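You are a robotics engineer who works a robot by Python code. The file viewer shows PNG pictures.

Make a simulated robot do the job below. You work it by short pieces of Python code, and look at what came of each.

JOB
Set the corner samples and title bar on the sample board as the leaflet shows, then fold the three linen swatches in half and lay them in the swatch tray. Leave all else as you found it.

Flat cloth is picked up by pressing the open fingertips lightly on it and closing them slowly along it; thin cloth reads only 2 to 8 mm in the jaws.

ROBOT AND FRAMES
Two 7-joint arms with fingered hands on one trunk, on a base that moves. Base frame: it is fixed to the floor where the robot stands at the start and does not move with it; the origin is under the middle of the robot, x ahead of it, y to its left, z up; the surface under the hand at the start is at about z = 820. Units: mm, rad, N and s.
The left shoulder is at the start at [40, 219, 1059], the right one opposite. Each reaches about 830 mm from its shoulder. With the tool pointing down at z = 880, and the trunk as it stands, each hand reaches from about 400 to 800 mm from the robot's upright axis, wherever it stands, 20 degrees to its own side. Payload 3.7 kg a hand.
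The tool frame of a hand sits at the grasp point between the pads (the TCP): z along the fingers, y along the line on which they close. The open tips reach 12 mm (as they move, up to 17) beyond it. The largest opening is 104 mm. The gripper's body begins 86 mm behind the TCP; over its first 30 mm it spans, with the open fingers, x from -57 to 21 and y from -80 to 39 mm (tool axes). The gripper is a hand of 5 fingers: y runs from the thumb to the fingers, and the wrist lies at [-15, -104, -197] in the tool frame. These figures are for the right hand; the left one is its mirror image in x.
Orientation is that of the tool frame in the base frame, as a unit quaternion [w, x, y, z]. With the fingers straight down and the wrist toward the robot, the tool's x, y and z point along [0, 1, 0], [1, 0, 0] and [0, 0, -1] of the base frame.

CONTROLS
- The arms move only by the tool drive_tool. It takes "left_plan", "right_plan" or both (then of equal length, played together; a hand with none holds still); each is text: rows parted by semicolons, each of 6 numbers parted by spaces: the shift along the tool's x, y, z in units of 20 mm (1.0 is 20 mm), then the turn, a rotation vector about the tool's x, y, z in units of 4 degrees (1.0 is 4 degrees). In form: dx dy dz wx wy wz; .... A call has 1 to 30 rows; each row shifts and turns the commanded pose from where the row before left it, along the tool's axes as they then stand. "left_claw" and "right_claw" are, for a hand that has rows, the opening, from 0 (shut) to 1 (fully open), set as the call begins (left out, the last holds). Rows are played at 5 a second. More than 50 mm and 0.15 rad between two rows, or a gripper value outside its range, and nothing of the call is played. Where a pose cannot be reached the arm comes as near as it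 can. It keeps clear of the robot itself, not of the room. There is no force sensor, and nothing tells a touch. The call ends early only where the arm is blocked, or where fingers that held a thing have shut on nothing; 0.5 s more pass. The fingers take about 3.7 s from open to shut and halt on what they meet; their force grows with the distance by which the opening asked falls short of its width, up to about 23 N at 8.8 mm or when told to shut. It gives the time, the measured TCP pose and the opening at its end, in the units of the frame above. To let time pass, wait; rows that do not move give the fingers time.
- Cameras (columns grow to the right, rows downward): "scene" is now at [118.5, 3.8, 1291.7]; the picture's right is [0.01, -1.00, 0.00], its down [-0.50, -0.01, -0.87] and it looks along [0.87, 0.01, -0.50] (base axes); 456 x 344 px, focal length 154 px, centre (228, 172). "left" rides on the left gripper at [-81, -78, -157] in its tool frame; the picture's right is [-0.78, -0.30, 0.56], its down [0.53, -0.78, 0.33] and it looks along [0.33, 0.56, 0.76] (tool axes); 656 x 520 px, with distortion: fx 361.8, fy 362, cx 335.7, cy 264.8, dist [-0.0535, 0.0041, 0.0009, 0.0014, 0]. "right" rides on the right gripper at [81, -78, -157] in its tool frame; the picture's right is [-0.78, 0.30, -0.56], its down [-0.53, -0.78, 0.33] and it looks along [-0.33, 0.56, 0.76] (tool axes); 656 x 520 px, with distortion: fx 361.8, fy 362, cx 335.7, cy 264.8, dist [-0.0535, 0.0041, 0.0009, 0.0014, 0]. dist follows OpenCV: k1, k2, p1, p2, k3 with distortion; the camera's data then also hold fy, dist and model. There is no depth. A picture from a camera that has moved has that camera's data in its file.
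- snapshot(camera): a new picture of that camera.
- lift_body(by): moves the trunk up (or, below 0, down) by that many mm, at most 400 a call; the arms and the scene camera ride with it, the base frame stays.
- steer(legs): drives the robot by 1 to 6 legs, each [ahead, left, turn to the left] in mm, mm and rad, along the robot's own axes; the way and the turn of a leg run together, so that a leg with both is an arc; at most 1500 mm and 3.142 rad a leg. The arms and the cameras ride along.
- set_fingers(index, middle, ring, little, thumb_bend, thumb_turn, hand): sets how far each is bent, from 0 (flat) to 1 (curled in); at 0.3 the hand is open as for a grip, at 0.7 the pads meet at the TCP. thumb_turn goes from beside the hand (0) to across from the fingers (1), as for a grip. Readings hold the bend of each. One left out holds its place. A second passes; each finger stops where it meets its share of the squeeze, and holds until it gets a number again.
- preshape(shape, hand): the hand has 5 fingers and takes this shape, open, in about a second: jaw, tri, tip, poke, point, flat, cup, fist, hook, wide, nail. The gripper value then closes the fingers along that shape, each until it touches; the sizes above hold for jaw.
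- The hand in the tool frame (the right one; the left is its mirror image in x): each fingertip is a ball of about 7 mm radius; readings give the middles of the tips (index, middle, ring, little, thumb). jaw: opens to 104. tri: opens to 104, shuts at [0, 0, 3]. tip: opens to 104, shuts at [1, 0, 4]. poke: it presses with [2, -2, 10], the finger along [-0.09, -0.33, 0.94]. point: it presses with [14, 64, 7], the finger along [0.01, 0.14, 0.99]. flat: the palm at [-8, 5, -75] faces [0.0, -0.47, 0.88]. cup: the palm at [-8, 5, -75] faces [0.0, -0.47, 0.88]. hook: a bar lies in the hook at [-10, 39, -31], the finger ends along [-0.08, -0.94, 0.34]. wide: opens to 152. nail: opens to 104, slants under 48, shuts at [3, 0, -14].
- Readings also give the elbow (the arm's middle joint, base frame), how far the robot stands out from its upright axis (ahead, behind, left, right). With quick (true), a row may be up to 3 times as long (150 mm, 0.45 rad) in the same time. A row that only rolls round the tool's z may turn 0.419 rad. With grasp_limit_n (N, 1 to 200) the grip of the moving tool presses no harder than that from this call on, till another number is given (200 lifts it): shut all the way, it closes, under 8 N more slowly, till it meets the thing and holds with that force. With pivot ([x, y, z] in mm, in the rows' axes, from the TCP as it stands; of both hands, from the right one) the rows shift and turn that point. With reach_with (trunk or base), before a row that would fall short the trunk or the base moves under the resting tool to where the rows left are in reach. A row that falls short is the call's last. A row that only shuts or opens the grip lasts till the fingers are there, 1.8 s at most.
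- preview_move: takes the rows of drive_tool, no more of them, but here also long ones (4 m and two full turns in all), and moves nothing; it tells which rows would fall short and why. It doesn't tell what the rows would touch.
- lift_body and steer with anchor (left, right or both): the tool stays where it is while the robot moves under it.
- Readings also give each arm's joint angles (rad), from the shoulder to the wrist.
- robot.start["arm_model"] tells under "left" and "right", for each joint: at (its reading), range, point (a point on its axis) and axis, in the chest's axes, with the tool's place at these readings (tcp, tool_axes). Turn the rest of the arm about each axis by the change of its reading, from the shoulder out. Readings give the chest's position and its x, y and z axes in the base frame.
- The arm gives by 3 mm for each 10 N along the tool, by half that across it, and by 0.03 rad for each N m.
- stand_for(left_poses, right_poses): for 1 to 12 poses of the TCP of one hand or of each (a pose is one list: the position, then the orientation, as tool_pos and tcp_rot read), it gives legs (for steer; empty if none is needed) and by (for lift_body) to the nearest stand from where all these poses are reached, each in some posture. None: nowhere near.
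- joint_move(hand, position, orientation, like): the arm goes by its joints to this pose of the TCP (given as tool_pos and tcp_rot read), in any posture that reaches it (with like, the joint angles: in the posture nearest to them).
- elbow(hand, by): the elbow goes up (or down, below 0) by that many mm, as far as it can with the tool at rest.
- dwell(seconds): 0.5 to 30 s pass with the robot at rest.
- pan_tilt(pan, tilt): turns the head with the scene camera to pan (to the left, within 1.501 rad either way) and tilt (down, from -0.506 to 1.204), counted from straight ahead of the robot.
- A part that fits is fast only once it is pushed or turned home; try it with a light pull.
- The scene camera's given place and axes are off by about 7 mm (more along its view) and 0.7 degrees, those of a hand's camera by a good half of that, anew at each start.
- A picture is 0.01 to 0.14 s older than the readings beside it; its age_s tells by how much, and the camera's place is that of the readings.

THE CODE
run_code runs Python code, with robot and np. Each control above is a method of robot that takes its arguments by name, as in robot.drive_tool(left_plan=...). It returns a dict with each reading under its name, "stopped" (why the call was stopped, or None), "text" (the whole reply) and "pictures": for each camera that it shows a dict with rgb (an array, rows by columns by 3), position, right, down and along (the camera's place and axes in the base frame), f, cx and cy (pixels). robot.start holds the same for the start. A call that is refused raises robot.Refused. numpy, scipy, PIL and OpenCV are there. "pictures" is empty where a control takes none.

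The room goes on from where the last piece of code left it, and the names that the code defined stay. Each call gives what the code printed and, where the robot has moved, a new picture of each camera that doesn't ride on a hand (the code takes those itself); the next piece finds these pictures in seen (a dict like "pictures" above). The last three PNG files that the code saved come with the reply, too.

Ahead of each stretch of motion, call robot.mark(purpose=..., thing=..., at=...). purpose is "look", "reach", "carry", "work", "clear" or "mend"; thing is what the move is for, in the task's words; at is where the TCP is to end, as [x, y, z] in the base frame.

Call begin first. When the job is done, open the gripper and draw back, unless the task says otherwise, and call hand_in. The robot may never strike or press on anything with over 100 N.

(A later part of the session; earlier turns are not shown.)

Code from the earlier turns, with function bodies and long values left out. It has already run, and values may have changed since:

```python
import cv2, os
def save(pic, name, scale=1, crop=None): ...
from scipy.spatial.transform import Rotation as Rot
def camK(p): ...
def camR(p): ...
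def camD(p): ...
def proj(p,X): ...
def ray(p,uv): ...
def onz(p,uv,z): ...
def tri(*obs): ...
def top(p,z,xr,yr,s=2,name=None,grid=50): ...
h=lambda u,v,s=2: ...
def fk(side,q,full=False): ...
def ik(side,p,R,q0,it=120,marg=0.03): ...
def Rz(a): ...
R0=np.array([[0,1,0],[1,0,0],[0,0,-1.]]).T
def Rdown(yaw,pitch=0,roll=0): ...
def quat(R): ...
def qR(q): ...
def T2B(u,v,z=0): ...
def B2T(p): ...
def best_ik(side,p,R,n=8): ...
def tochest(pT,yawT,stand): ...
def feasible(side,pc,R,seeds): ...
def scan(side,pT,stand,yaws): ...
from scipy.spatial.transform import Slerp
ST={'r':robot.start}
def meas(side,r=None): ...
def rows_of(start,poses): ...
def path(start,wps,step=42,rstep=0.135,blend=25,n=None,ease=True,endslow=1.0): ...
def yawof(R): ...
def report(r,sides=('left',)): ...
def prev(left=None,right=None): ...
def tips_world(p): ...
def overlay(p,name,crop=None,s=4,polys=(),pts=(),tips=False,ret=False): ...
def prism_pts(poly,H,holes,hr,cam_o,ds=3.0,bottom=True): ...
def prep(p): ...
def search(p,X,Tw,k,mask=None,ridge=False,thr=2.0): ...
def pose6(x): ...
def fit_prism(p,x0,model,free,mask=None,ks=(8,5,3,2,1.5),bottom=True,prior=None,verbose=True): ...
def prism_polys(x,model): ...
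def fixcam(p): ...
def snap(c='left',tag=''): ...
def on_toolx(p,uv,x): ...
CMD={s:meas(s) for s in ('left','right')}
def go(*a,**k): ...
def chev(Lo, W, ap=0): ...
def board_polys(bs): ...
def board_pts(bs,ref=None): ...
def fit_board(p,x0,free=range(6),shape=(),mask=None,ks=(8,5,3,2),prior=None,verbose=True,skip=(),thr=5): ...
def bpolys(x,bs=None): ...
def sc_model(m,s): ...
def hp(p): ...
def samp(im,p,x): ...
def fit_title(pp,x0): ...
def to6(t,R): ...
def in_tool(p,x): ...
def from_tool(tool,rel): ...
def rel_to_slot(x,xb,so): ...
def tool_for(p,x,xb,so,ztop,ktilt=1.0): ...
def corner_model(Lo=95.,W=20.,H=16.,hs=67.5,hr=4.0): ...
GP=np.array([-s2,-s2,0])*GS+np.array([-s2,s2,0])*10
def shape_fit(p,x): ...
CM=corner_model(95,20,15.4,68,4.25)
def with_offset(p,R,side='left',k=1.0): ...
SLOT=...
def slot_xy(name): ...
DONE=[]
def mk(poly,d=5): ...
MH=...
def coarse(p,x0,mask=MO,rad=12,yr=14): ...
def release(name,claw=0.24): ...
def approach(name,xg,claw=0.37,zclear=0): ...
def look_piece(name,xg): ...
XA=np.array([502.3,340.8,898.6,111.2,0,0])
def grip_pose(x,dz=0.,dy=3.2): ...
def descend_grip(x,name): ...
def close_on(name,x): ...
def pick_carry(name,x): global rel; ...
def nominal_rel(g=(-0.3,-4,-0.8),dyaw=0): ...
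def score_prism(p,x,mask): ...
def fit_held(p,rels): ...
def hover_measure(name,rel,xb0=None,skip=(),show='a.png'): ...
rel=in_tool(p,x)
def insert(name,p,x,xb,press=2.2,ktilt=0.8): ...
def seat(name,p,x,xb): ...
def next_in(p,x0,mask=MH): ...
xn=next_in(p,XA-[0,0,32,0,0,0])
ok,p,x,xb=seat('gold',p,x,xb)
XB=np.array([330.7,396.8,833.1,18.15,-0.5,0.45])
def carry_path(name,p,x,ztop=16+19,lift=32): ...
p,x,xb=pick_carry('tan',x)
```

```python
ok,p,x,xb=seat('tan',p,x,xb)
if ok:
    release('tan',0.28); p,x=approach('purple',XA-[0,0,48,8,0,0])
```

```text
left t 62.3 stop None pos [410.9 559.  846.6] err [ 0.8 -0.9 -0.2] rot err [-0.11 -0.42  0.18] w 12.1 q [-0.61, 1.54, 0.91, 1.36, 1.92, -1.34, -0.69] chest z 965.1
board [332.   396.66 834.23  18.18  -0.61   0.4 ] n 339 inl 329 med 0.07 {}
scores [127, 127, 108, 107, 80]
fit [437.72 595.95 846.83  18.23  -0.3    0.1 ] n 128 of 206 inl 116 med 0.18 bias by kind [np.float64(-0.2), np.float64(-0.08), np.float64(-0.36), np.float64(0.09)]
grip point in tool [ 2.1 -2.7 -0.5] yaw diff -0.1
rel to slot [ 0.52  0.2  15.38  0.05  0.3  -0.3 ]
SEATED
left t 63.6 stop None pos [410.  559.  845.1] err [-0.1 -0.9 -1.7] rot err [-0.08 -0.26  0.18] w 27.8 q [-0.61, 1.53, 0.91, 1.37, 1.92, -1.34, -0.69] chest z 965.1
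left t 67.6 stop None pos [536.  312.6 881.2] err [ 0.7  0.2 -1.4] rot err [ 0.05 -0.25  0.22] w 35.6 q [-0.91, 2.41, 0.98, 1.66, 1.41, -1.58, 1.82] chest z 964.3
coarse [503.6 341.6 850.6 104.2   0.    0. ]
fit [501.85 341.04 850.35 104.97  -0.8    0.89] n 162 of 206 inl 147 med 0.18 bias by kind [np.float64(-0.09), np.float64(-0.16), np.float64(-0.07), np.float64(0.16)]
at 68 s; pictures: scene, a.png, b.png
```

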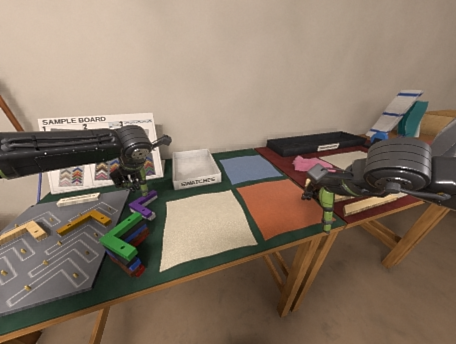

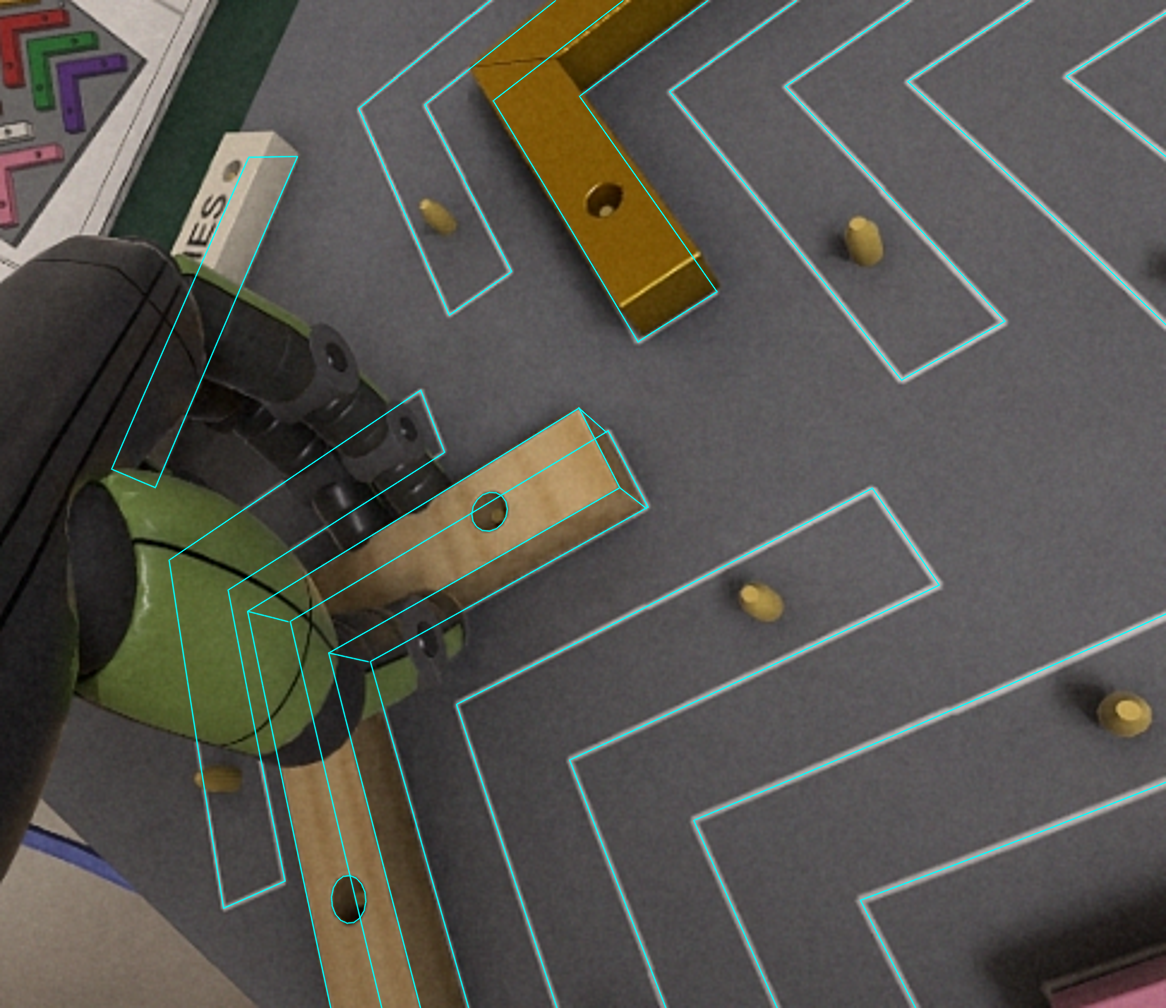

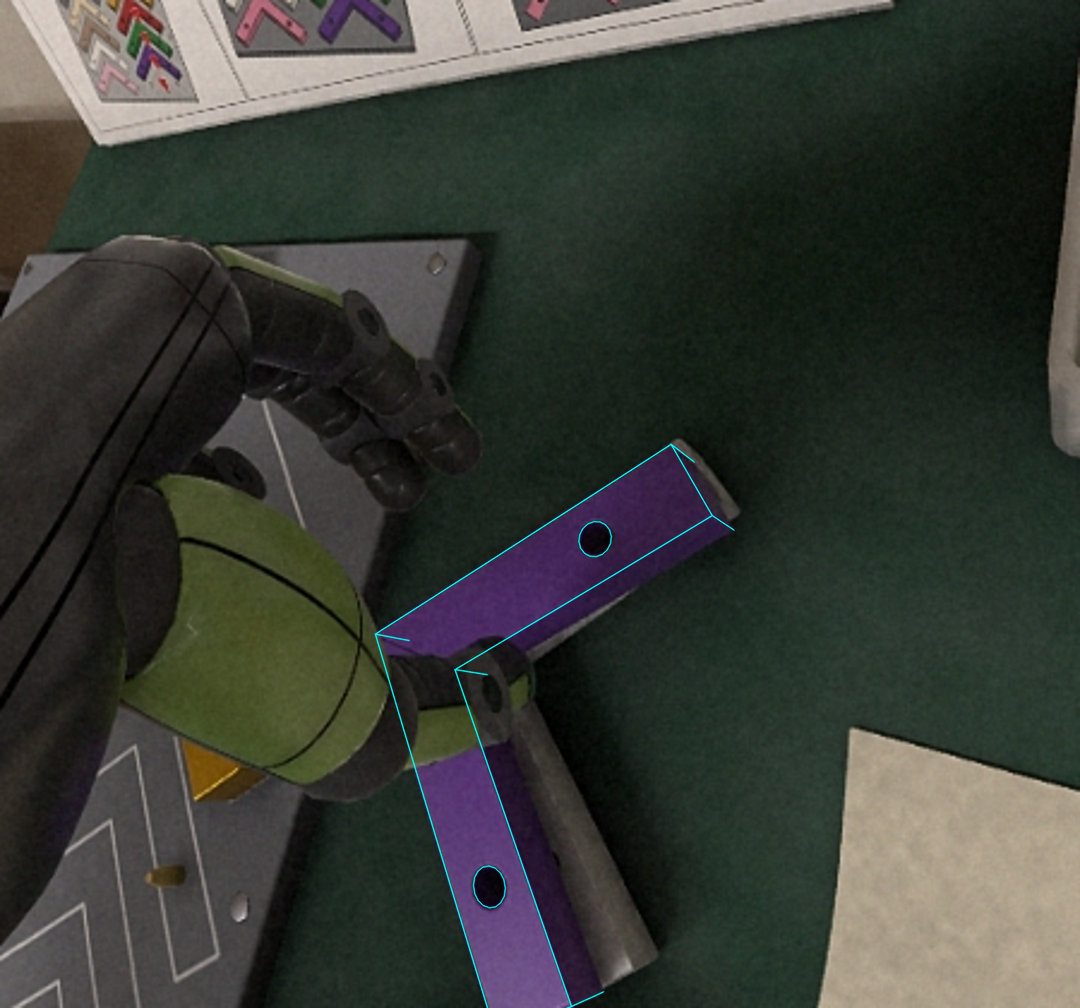

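```python
STK={'A':[XA.copy(),835.],'B':[np.array([333.8,293.8,899,111,0,0]),899.]}
HANDPTS=np.array([[-9,26,4,7],[9,26,4,7],[-9,38,-12,9],[9,38,-12,9],[-9,45,-35,10],[9,45,-35,10],[0,-28,3,8],[0,-38,-18,10],[0,-48,-45,16],[25,-7,-58,9],[36,-8,-62,9],[30,25,-55,12],[45,25,-60,12],[0,-50,-80,22]])
def clearance(lp,rel=None,skip=()):
    pts=HANDPTS.copy().astype(float)
    if rel is not None:
        pl=np.r_[CM[0],CM[0][:1]]; pl=np.concatenate([np.linspace(a,b,8) for a,b in zip(pl,pl[1:])])
        pts=np.r_[pts,np.c_[np.c_[pl,np.full(len(pl),-16)]@rel[1].T+rel[0],np.zeros(len(pl))]]
    out={}
    dense=[(a[0]*(1-f)+b[0]*f,Slerp([0,1],Rot.from_matrix([a[1],b[1]]))(f).as_matrix()) for a,b in zip(lp,lp[1:]) for f in (0,.33,.66)]+[lp[-1]]
    for k,(xs,zt) in STK.items():
        if k in skip or zt<822: continue
        t,R=pose6([*xs[:4],0,0]); fp=cv2.convexHull((np.c_[np.r_[chev(97,22,1)*[1,1.15],chev(97,22,1)],np.zeros(12)]@R.T+t)[:,:2].astype(np.float32)); m=1e9
        for pp,RR in dense:
            for X,rad in zip(pts[:,:3]@RR.T+pp,pts[:,3]):
                dh=max(0,-cv2.pointPolygonTest(fp,(float(X[0]),float(X[1])),True)); dz=max(0,X[2]-zt); m=min(m,np.hypot(dh,dz)-rad)
        out[k]=round(m,1)
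    return out
def carry_path(name,p,x,ztop=16+19,lift=32):
    rel=in_tool(p,x); t,R=p['tool']; a,A=pose6(x); g=R.T@(a+A@GP-t)
    rn=nominal_rel((g[0]+0.5,-3.5,g[2])); tb,Rb=pose6(XB); so=slot_xy(name)
    Rt=Rb@rn[1].T; tt=tb+Rb@[*so,ztop]-Rt@rn[0]+[-0.2,0.8,1.5]
    c,Rc=CMD['left']; sl=Slerp([0,1],Rot.from_matrix([Rc,Rt])); own='A' if c[0]>460 else 'B'
    z1=max(c[2]+lift,tt[2]+18)
    for bulge in (0,15,30,45,60):
        mid=np.r_[(0.6*c+0.4*tt)[:2],max(z1-4,tt[2]+20)]+T2B(0,bulge)
        w=[(np.r_[c[:2],z1],Rc),(mid,sl(0.4).as_matrix()),(tt+[0,0,16],Rt),(tt,Rt)]
        lp=path(CMD['left'],w,blend=22); cl=clearance(lp,rn,skip=[own])
        if min(cl.values(),default=99)>20: break
    print('bulge',bulge,cl)
    return lp,tt,rel
p,x,xb=pick_carry('purple',x)
```

```text
left t 68.7 stop None pos [536.1 313.5 850.8] err [ 1.   0.1 -1. ] rot err [ 0.22 -0.06  0.24] w 35.6 q [-0.95, 2.42, 0.96, 1.68, 1.38, -1.55, 1.89] chest z 964.3
fit [501.63 341.11 850.48 105.12  -0.36   0.73] n 149 of 206 inl 133 med 0.18 bias by kind [np.float64(-0.14), np.float64(-0.16), np.float64(-0.08), np.float64(0.09)]
grip point in tool [ 0.7 -3.2 -0.3] yaw diff -0.1
left t 70.2 stop None pos [536.2 314.4 850.4] err [ 1.1  1.  -1.4] rot err [ 0.22 -0.06  0.24] w 11.6 q [-0.95, 2.42, 0.95, 1.68, 1.38, -1.55, 1.89] chest z 964.3
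fit [503.18 343.34 851.48 102.04  -0.74   0.62] n 127 of 206 inl 106 med 0.2 bias by kind [np.float64(-0.13), np.float64(-0.16), np.float64(-0.1), np.float64(0.26)]
grip point in tool [ 0.7 -3.6 -1.8] yaw diff -3.2
bulge 60 {'B': np.float64(13.9)}
left t 74.3 stop None pos [305.4 360.9 866.5] err [ 0.5 -0.6 -1.8] rot err [ 0.14 -0.16  0.45] w 11.0 q [-0.48, 1.25, 1.1, 2.29, 1.72, -1.56, 0.07] chest z 964.7
board [330.25 396.66 831.58  18.04  -0.38   0.72] n 114 inl 113 med 0.09 {}
scores [143, 143, 143, 143, 132]
fit [330.69 397.98 867.92  20.18   1.12   0.04] n 129 of 206 inl 127 med 0.13 bias by kind [np.float64(-0.24), np.float64(-0.05), np.float64(-0.18), np.float64(-0.01)]
grip point in tool [ 1.2 -2.6 -1. ] yaw diff 1.6
rel to slot [ 0.36  0.88 36.36  2.14  1.48 -0.7 ]
at 74 s; pictures: scene, a.png
```

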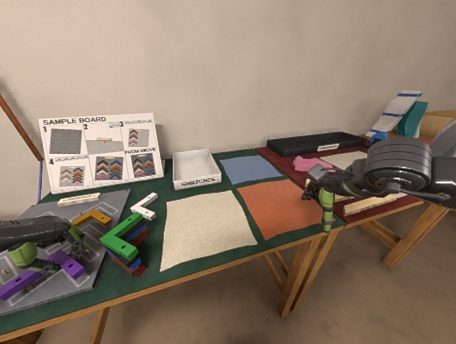

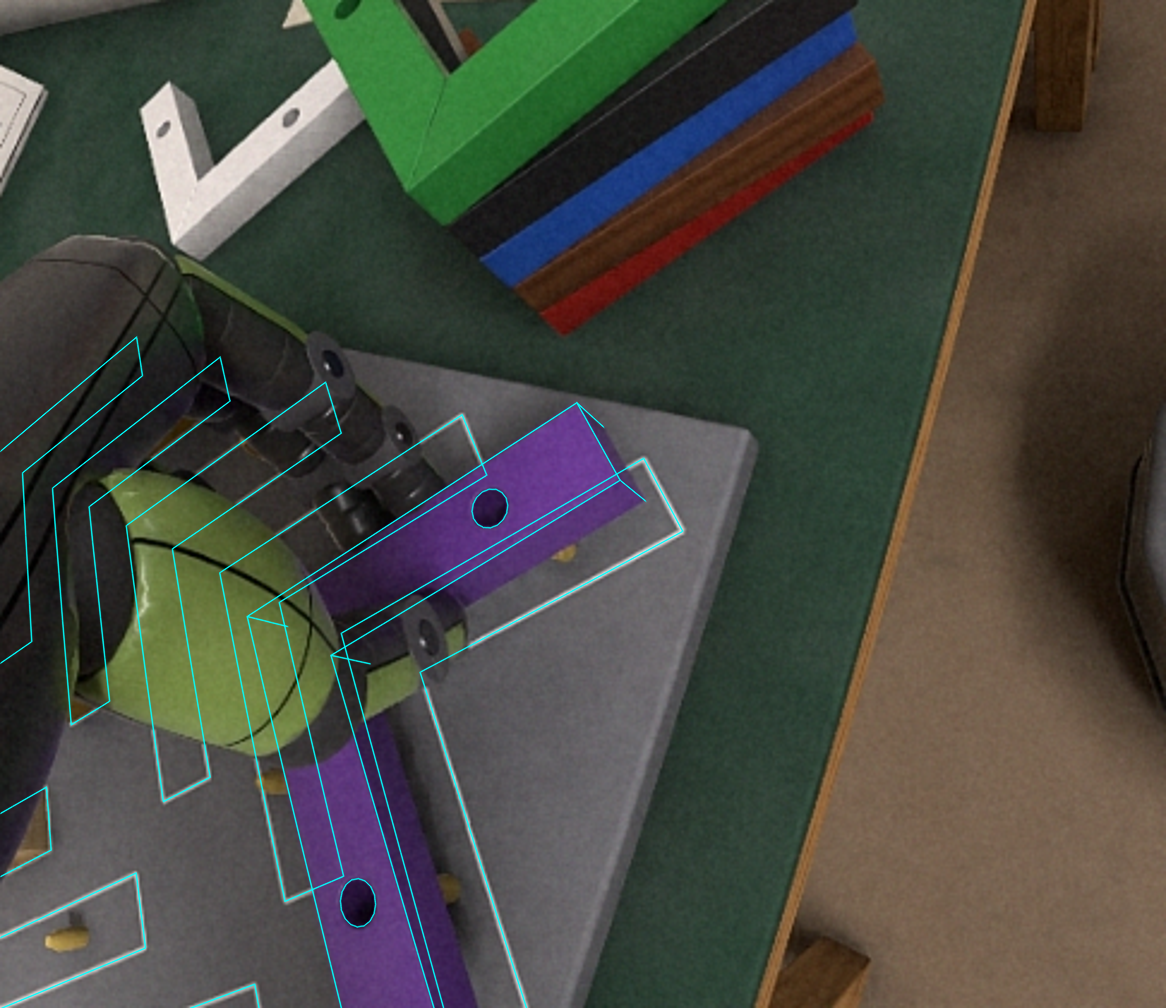

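```python
def approach(name,xg,claw=0.36):
    c,Rc=CMD['left']; ph,Rh=grip_pose(xg,30); sl=Slerp([0,1],Rot.from_matrix([Rc,Rh]))
    for lift in (40,50,60,70,80,90):
        mid=0.35*c+0.65*ph; mid[2]=max(ph[2]+6,c[2]+lift)
        lp=path(CMD['left'],[(c+[0,0,lift],Rc),(mid,sl(0.68).as_matrix()),(ph,Rh)],blend=24); cl=clearance(lp)
        if min(cl.values(),default=99)>13: break
    print('lift',lift,cl)
    txt=prev(left=lp)
    if 'every row' not in txt: print(txt); return None,None
    robot.mark(purpose='reach',thing=name+' corner sample',at=grip_pose(xg)[0].round().tolist())
    r=go(left=lp,lc=claw); return look_piece(name,xg)
XBs=np.array([333.8,293.8,899,111,0,0])
xwhite=next_in(p,XA-[0,0,64,0,0,0])
ok,p,x,xb=seat('purple',p,x,xb)
if ok:
    release('purple',0.28); p,x=approach('green',XBs)
```

```text
fit [502.85 340.32 833.56 110.4    0.     0.  ] n 201 of 205 inl 194 med 0.17 bias by kind [np.float64(0.07), np.float64(-0.04), np.float64(0.18), np.float64(-0.16)]
left t 75.6 stop None pos [304.6 360.4 846.3] err [ 1.3 -0.9 -0.4] rot err [ 0.02 -0.36  0.33] w 11.5 q [-0.49, 1.19, 1.06, 2.3, 1.7, -1.53, -0.01] chest z 964.7
board [330.54 397.34 831.38  17.93  -0.57   0.49] n 66 inl 63 med 0.08 {}
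scores [121, 121, 121, 121, 87]
fit [331.66 396.35 846.85  16.79  -0.16   0.65] n 126 of 206 inl 110 med 0.21 bias by kind [np.float64(-0.18), np.float64(-0.08), np.float64(-0.21), np.float64(0.05)]
grip point in tool [ 1.4 -3.1 -1.1] yaw diff 0.4
rel to slot [ 0.63 -1.45 15.47 -1.14  0.42  0.17]
SEATED
left t 76.9 stop None pos [304.1 360.7 844.6] err [ 0.8 -0.6 -2.1] rot err [ 0.02 -0.36  0.33] w 31.0 q [-0.49, 1.18, 1.06, 2.3, 1.7, -1.53, -0.01] chest z 964.6
lift 40 {'A': np.float64(110.7), 'B': np.float64(19.0)}
left t 80.9 stop None pos [371.9 269.5 926.7] err [ 1.6 -0.6 -2.3] rot err [0.14 0.09 0.21] w 37.4 q [-0.52, 2.36, 0.94, 2.17, 1.76, -1.8, 2.23] chest z 964.2
coarse [334.1 294.5 899.  112.    0.    0. ]
fit [334.45 295.48 898.19 111.23  -0.46   0.89] n 159 of 206 inl 149 med 0.14 bias by kind [np.float64(-0.14), np.float64(-0.13), np.float64(-0.02), np.float64(0.04)]
at 81 s; pictures: scene, a.png, b.png
```

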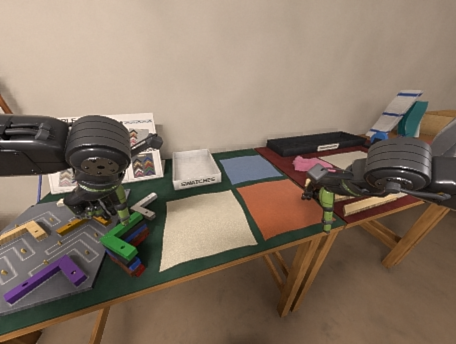

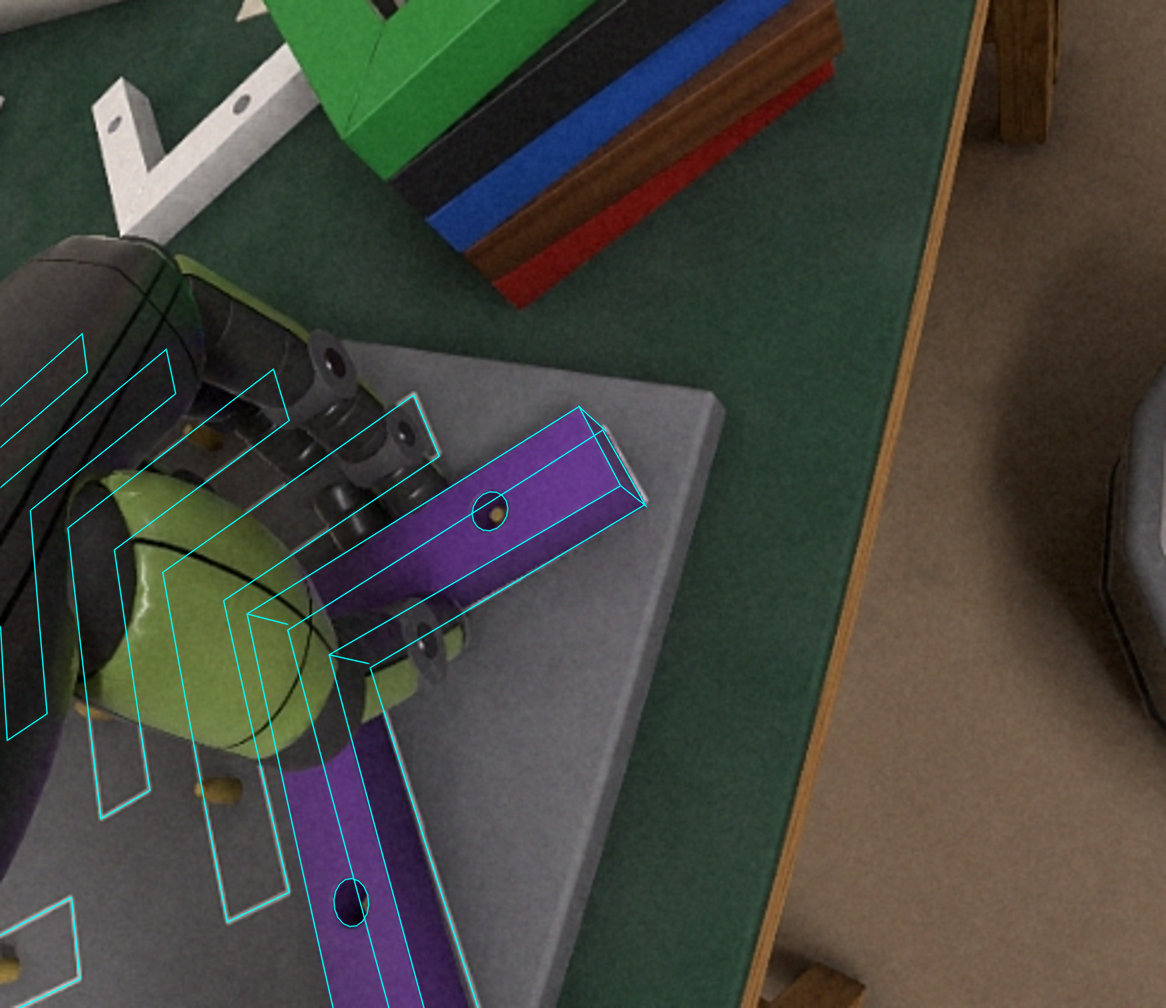

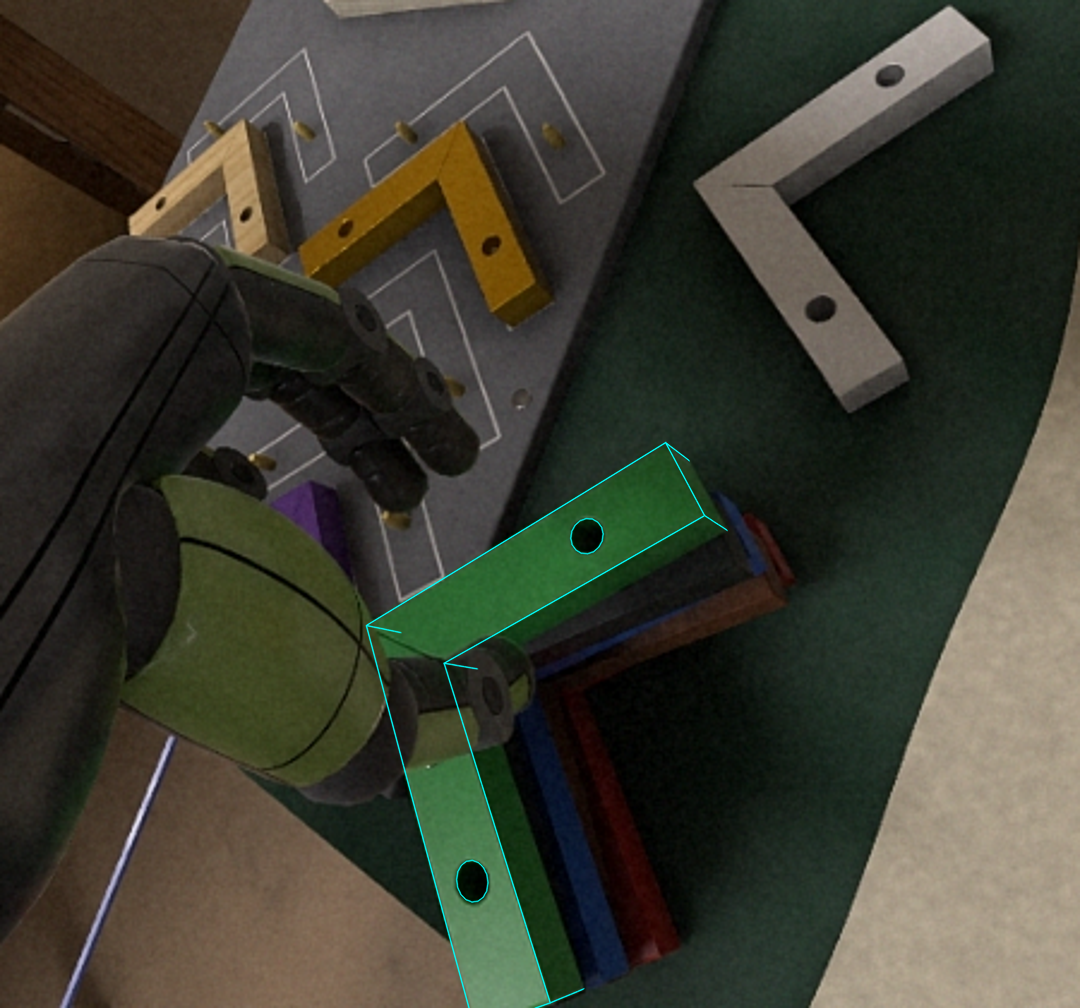

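```python
def carry_path(name,p,x,ztop=16+19,lift=32):
    rel=in_tool(p,x); t,R=p['tool']; a,A=pose6(x); g=R.T@(a+A@GP-t)
    rn=nominal_rel((g[0]+0.5,-3.3,g[2])); tb,Rb=pose6(XB); so=slot_xy(name)
    Rt=Rb@rn[1].T; tt=tb+Rb@[*so,ztop]-Rt@rn[0]+[-0.2,0.8,1.5]
    c,Rc=CMD['left']; sl=Slerp([0,1],Rot.from_matrix([Rc,Rt])); own='A' if c[0]>460 else 'B'
    STK[own][1]=x[2]-16
    z1=max(c[2]+lift,tt[2]+18); best=None
    for f,bulge in ((0.4,0),(0.6,0),(0.8,0),(0.5,15),(0.5,30),(0.95,0)):
        mid=np.r_[((1-f)*c+f*tt)[:2],max(z1-4,tt[2]+20)]+T2B(0,bulge)
        w=[(np.r_[c[:2],z1],Rc),(mid,sl(f).as_matrix()),(tt+[0,0,16],Rt),(tt,Rt)]
        lp=path(CMD['left'],w,blend=22); cl=clearance(lp[2:],rn); m=min(cl.values(),default=99)
        if best is None or m>best[0]+1: best=(m,lp,f,bulge,cl)
        if m>17: break
    print('via',best[2:]); return best[1],tt,rel
def hover_measure(name,rel,xb0=None,skip=(),show='a.png'):
    p=snap('left','hover '+name)
    xb=fit_board(p,XB if xb0 is None else xb0,mask=MH,ks=(7,5,3,2) if xb0 is None else (3,2),prior=[1.5,1.5,1.5,.2,.15,.15] if xb0 is None else [.4,.4,.4,.1,.1,.1],skip=list(skip)+['T']+[SLOT[n] for n in DONE])
    x=fit_held(p,[rel,nominal_rel()])
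    print('rel to slot',rel_to_slot(x,xb,slot_xy(name)).round(2))
    if show: overlay(p,show,(170,100,656,520),2.4,polys=prism_polys(x,CM)+[q for q in bpolys(xb) if ((q-p['position'])@p['along']>60).all()])
    return p,x,xb
p,x,xb=pick_carry('green',x)
```

```text
left t 82.1 stop None pos [371.4 271.5 898.2] err [ 1.6 -0.9 -2.1] rot err [ 0.11 -0.02 -0.02] w 37.4 q [-0.56, 2.36, 0.9, 2.22, 1.71, -1.75, 2.29] chest z 964.2
fit [334.22 295.52 898.73 111.34  -0.29   0.54] n 150 of 206 inl 128 med 0.16 bias by kind [np.float64(-0.16), np.float64(-0.11), np.float64(-0.02), np.float64(0.11)]
grip point in tool [ 0.7 -2.9 -1. ] yaw diff 0.1
left t 84.0 stop None pos [371.3 271.6 898.5] err [ 1.5 -0.8 -1.8] rot err [ 0.25  0.06 -0.02] w 14.0 q [-0.56, 2.36, 0.9, 2.22, 1.71, -1.75, 2.29] chest z 964.2
fit [333.78 295.17 898.66 113.5    0.31   1.61] n 128 of 200 inl 120 med 0.18 bias by kind [np.float64(-0.21), np.float64(-0.28), np.float64(0.0), np.float64(0.07)]
grip point in tool [ 0.5 -1.8 -1.1] yaw diff 2.3
via (0.6, 0, {'A': np.float64(91.6), 'B': np.float64(17.2)})
left t 88.1 stop None pos [356.7 378.3 866.5] err [ 0.6 -0.3 -2.1] rot err [-0.11 -0.18  0.35] w 13.2 q [-0.41, 1.38, 0.91, 2.12, 1.69, -1.44, -0.0] chest z 963.5
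board [330.19 396.62 832.2   18.07  -0.45   0.65] n 69 inl 69 med 0.1 {}
scores [144, 144, 144, 144, 60]
fit [383.63 413.22 865.37  16.9   -1.78   1.66] n 129 of 206 inl 127 med 0.12 bias by kind [np.float64(-0.16), np.float64(-0.08), np.float64(-0.1), np.float64(0.01)]
grip point in tool [ 0.6 -2.7 -0.7] yaw diff -1.6
rel to slot [ 1.57 -1.06 33.79 -1.16 -1.32  1.02]
at 88 s; pictures: scene, a.png
```

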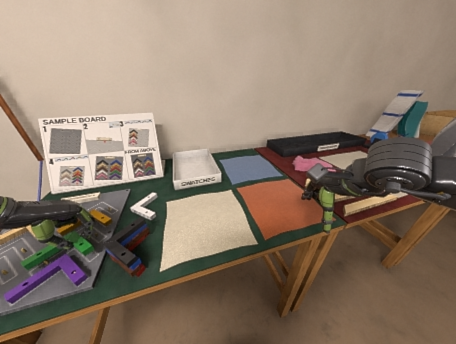

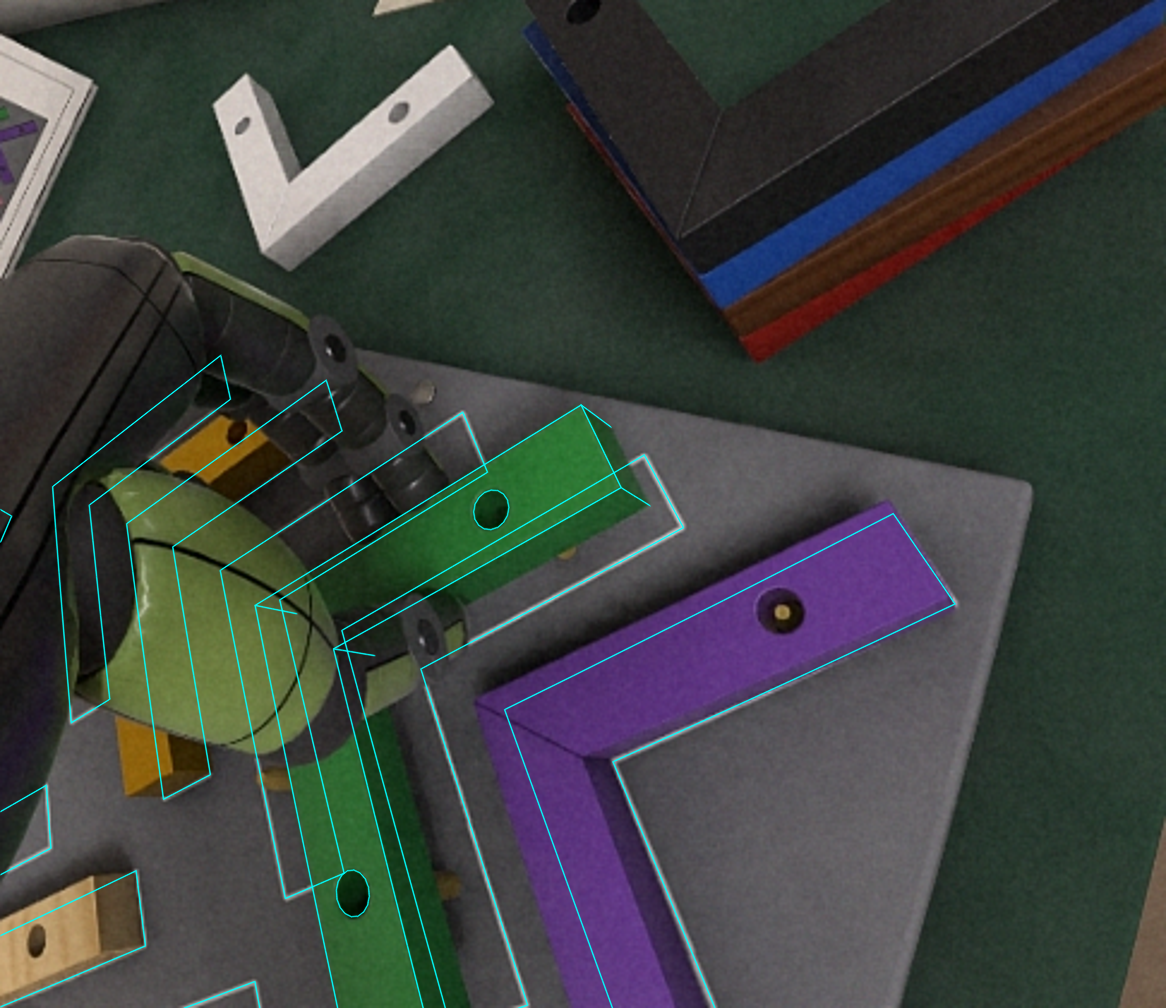

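```python
xn=next_in(p,XBs-[0,0,16,3,0,0])
ok,p,x,xb=seat('green',p,x,xb)
if ok:
    r=release('green',0.235); print(r['left_fingertips']); p,x=approach('black',xn)
```

```text
fit [333.25 294.75 884.33 106.77   0.     0.  ] n 144 of 152 inl 133 med 0.17 bias by kind [np.float64(-0.01), np.float64(0.18), np.float64(-0.16), np.float64(-0.13)]
left t 89.3 stop None pos [355.8 377.9 846.6] err [ 1.  -0.4 -1. ] rot err [-0.19 -0.35  0.12] w 12.6 q [-0.43, 1.33, 0.89, 2.16, 1.62, -1.41, 0.01] chest z 963.5
board [330.28 396.69 832.31  18.07  -0.46   0.66] n 26 inl 26 med 0.05 {}
scores [130, 130, 130, 130, 95]
fit [381.26 415.31 846.51  20.14   0.29   1.26] n 127 of 206 inl 117 med 0.17 bias by kind [np.float64(-0.17), np.float64(-0.14), np.float64(-0.06), np.float64(0.04)]
grip point in tool [ 1.6 -2.6 -0.6] yaw diff 0.7
rel to slot [ 0.08  1.76 14.83  2.07  0.73  0.58]
NOT SEATED
at 89 s; pictures: scene, a.png
```

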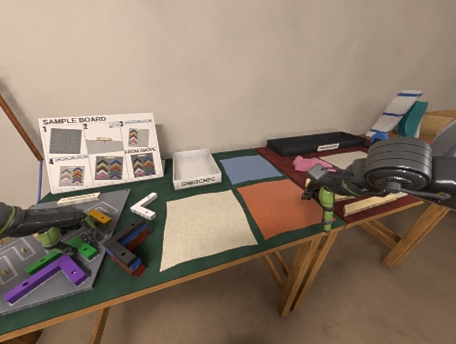

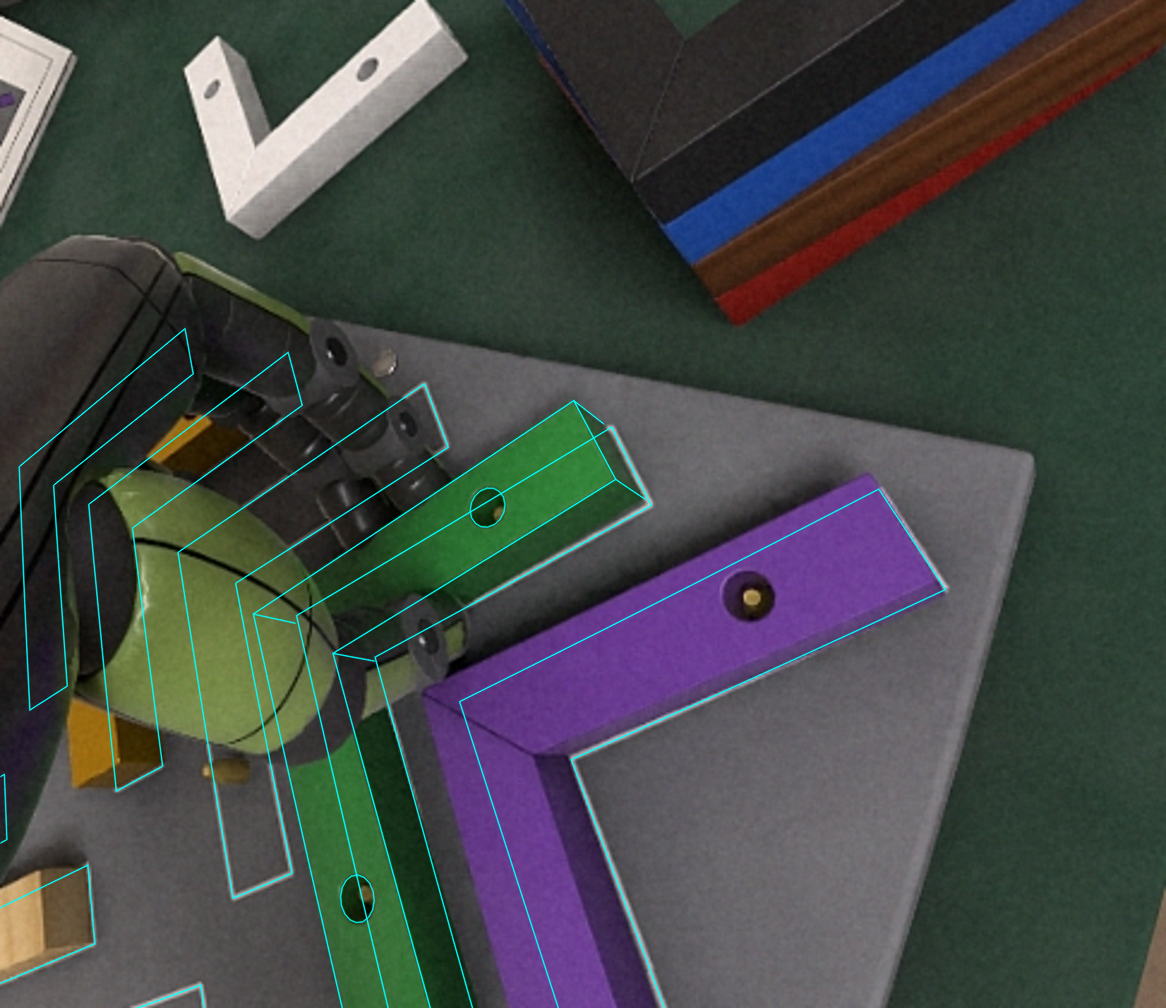

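```python
def square(name,p,x,xb):
    rel=in_tool(p,x); e=rel_to_slot(x,xb,slot_xy(name)); tg_=tool_for(p,x,xb,slot_xy(name),e[2]+0.3,0)
    r=go(left=[tg_]); return hover_measure(name,rel,xb,skip=[SLOT[name]],show=None)
p,x,xb=square('green',p,x,xb)
r=release('green',0.235); print(r['left_fingertips']); p,x=approach('black',xn)
```

```text
left t 89.9 stop None pos [354.8 377.4 846.3] err [ 0.8 -0.2 -1.7] rot err [-0.21 -0.47  0.44] w 12.6 q [-0.42, 1.33, 0.89, 2.16, 1.64, -1.41, -0.03] chest z 963.5
board [330.23 396.74 832.19  18.06  -0.48   0.7 ] n 21 inl 20 med 0.09 {}
scores [130, 130, 130, 130, 130]
fit [381.04 414.38 846.77  19.35   0.04   0.48] n 129 of 206 inl 125 med 0.17 bias by kind [np.float64(-0.26), np.float64(-0.17), np.float64(-0.13), np.float64(0.08)]
grip point in tool [ 1.6 -2.4 -0.8] yaw diff 1.7
rel to slot [-0.4   0.89 15.25  1.28  0.5  -0.23]
left t 91.2 stop None pos [355.1 377.  845.6] err [ 1.1 -0.6 -2.4] rot err [-0.21 -0.47  0.44] w 26.2 q [-0.42, 1.33, 0.88, 2.16, 1.64, -1.41, -0.03] chest z 963.5
[[-8.3, 19.0, 4.0], [7.2, 18.9, 4.1], [25.8, -5.1, -64.8], [36.7, -5.8, -70.7], [-1.7, -19.5, 2.8]]
lift 40 {'A': np.float64(99.4), 'B': np.float64(20.7)}
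left t 94.6 stop None pos [369.6 267.5 912.3] err [ 1.7 -0.9 -2. ] rot err [ 0.31 -0.19 -0.01] w 39.4 q [-0.54, 2.34, 0.95, 2.23, 1.7, -1.76, 2.22] chest z 964.6
coarse [334.3 294.8 884.3 106.8   0.    0. ]
fit [333.85 295.51 882.29 106.3   -0.68   1.02] n 159 of 206 inl 133 med 0.2 bias by kind [np.float64(-0.16), np.float64(-0.08), np.float64(-0.19), np.float64(0.08)]
at 95 s; pictures: scene, b.png
```

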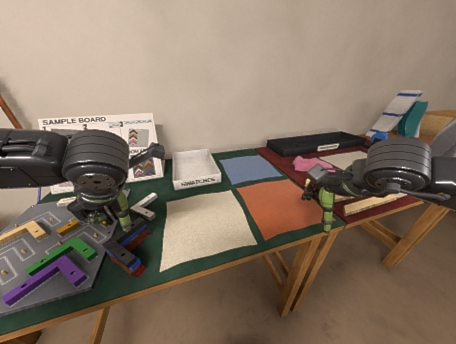

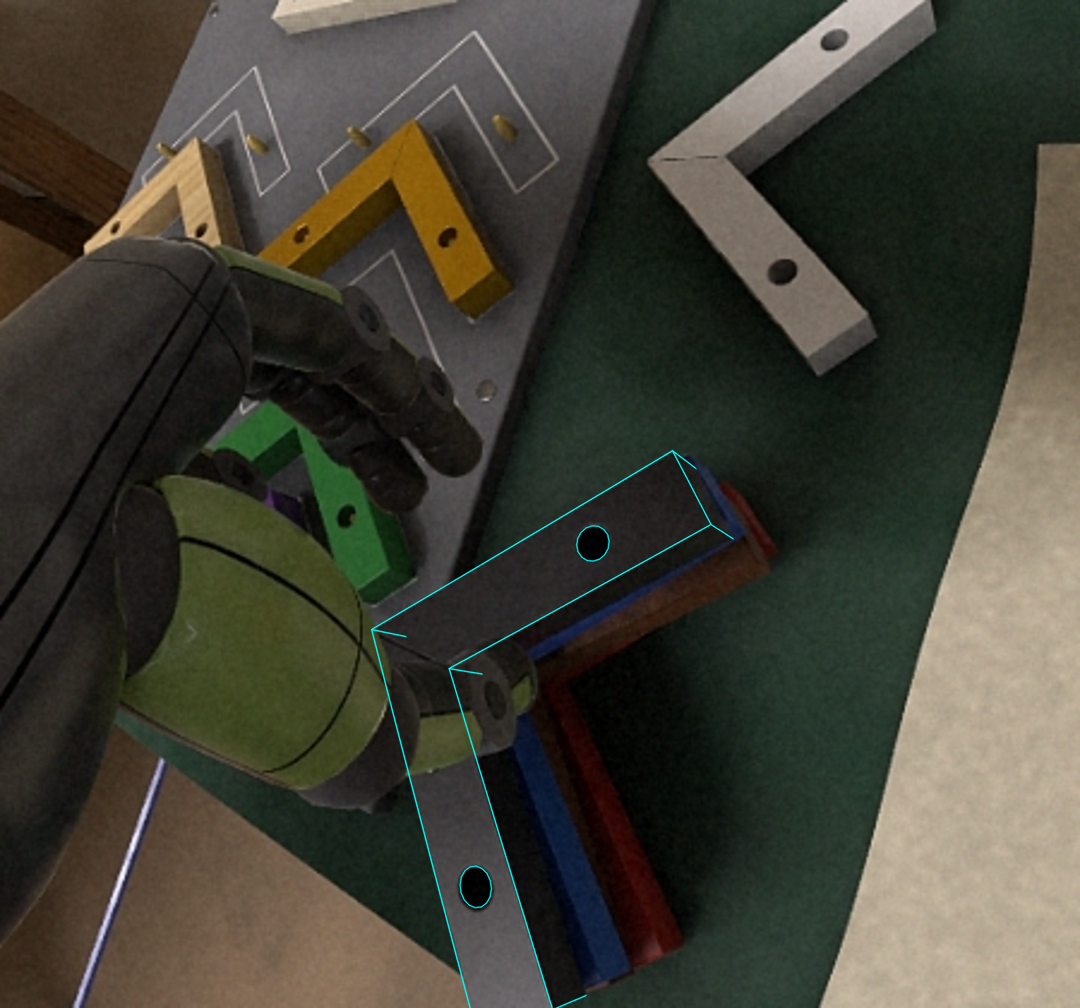

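```python
p,x,xb=pick_carry('black',x)
```

```text
left t 96.3 stop None pos [368.1 268.8 882. ] err [ 1.1 -0.8 -2.2] rot err [ 0.17 -0.28  0.46] w 39.4 q [-0.58, 2.33, 0.9, 2.29, 1.64, -1.71, 2.28] chest z 964.6
fit [333.51 295.53 882.57 106.56  -0.1    0.55] n 147 of 206 inl 117 med 0.21 bias by kind [np.float64(-0.18), np.float64(-0.02), np.float64(-0.17), np.float64(0.21)]
grip point in tool [ 0.2 -3.  -1. ] yaw diff -0.2
left t 98.4 stop None pos [368.2 268.8 882.2] err [ 1.2 -0.8 -2. ] rot err [ 0.17 -0.28  0.46] w 11.6 q [-0.58, 2.33, 0.9, 2.29, 1.64, -1.71, 2.28] chest z 964.6
fit [332.25 291.72 884.02 108.64  -1.61   1.35] n 127 of 206 inl 98 med 0.22 bias by kind [np.float64(-0.15), np.float64(-0.03), np.float64(-0.04), np.float64(0.22)]
grip point in tool [-0.8 -5.4 -3.4] yaw diff 1.9
via (0.4, 0, {'A': np.float64(78.7), 'B': np.float64(34.2)})
left t 102.3 stop None pos [462.5 578.8 861.3] err [ 0.5  0.4 -2.4] rot err [-0.05 -0.28  0.19] w 10.3 q [-0.71, 1.8, 0.77, 1.06, 2.19, -1.25, -0.85] chest z 964.3
board [332.06 396.71 834.91  18.3   -0.55   0.45] n 210 inl 202 med 0.06 {}
scores [119, 47, 47, 45, 43]
fit [490.93 613.33 860.47  11.55  -1.42   1.13] n 124 of 206 inl 108 med 0.18 bias by kind [np.float64(-0.17), np.float64(0.02), np.float64(-0.17), np.float64(-0.11)]
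grip point in tool [ 2.1 -5.1 -0.5] yaw diff -6.8
rel to slot [ 2.63 -0.47 28.76 -6.74 -0.83  0.75]
at 102 s; pictures: scene, a.png
```

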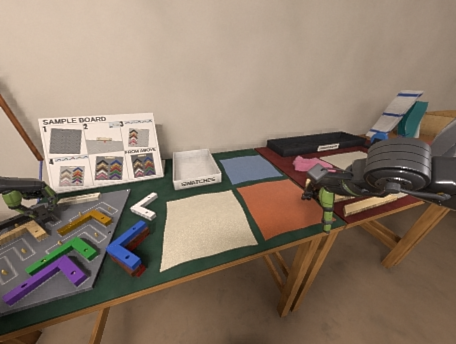

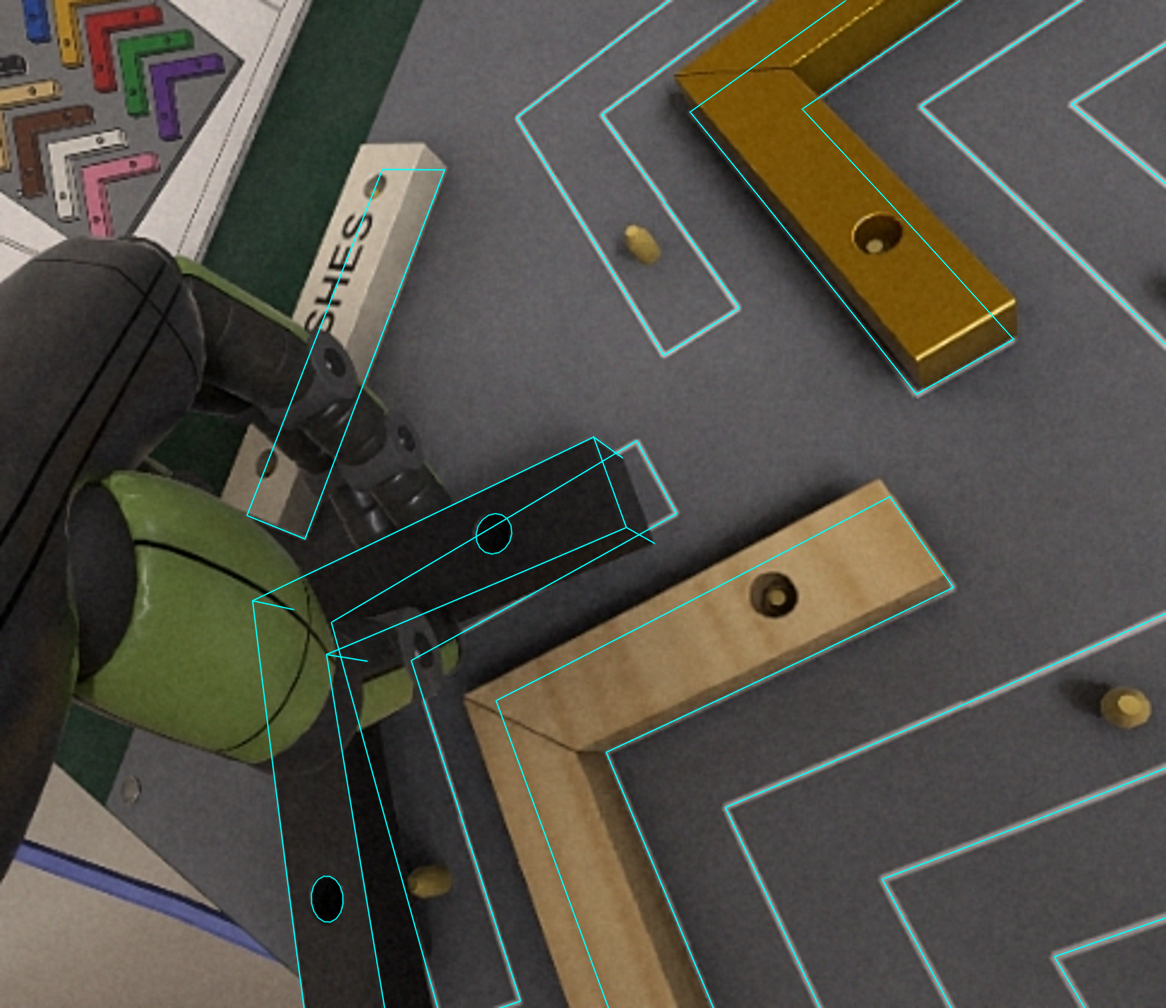

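```python
print(ST['r']['left_fingertips'])
tg_=tool_for(p,x,xb,slot_xy('black'),32.5,0.8); c,Rc=CMD['left']
robot.mark(purpose='carry',thing='black corner sample',at=tg_[0].round().tolist())
r=go(left=path(CMD['left'],[(c*0.7+tg_[0]*0.3+[0,0,2.5],Slerp([0,1],Rot.from_matrix([Rc,tg_[1]]))(0.25).as_matrix()),tg_],n=2,blend=0)); print(r['left_fingertips'])
p,x,xb=hover_measure('black',rel,xb); rel=in_tool(p,x)
q=dict(p); q['rgb']=(255*(p['rgb']/255.)**0.55).astype(np.uint8); overlay(q,'b.png',(240,240,480,520),4,polys=prism_polys(x,CM),tips=True)
```

```text
[[-8.6, 11.0, 2.7], [4.7, 10.8, 3.6], [25.0, -5.2, -64.8], [36.4, -5.4, -71.6], [2.0, -18.4, 2.6]]
left t 103.2 stop None pos [463.4 575.2 865.2] err [-0.2  0.3 -1.5] rot err [ 0.06 -0.29  0.16] w 10.4 q [-0.63, 1.76, 0.75, 1.18, 2.05, -1.19, -0.66] chest z 964.3
[[-8.6, 11.0, 2.7], [4.7, 10.8, 3.6], [25.0, -5.2, -64.8], [36.4, -5.4, -71.6], [0.7, -17.9, 3.4]]
board [331.85 396.15 834.68  18.27  -0.57   0.43] n 189 inl 180 med 0.06 {}
scores [124, 124, 60, 51, 42]
fit [486.01 613.17 865.3   20.68  -0.92   0.15] n 120 of 206 inl 114 med 0.19 bias by kind [np.float64(-0.21), np.float64(-0.07), np.float64(-0.16), np.float64(-0.2)]
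grip point in tool [ 1.3 -4.9 -0.6] yaw diff -4.4
rel to slot [-1.81  1.42 33.82  2.41 -0.37 -0.31]
at 103 s; pictures: scene, a.png, b.png
```

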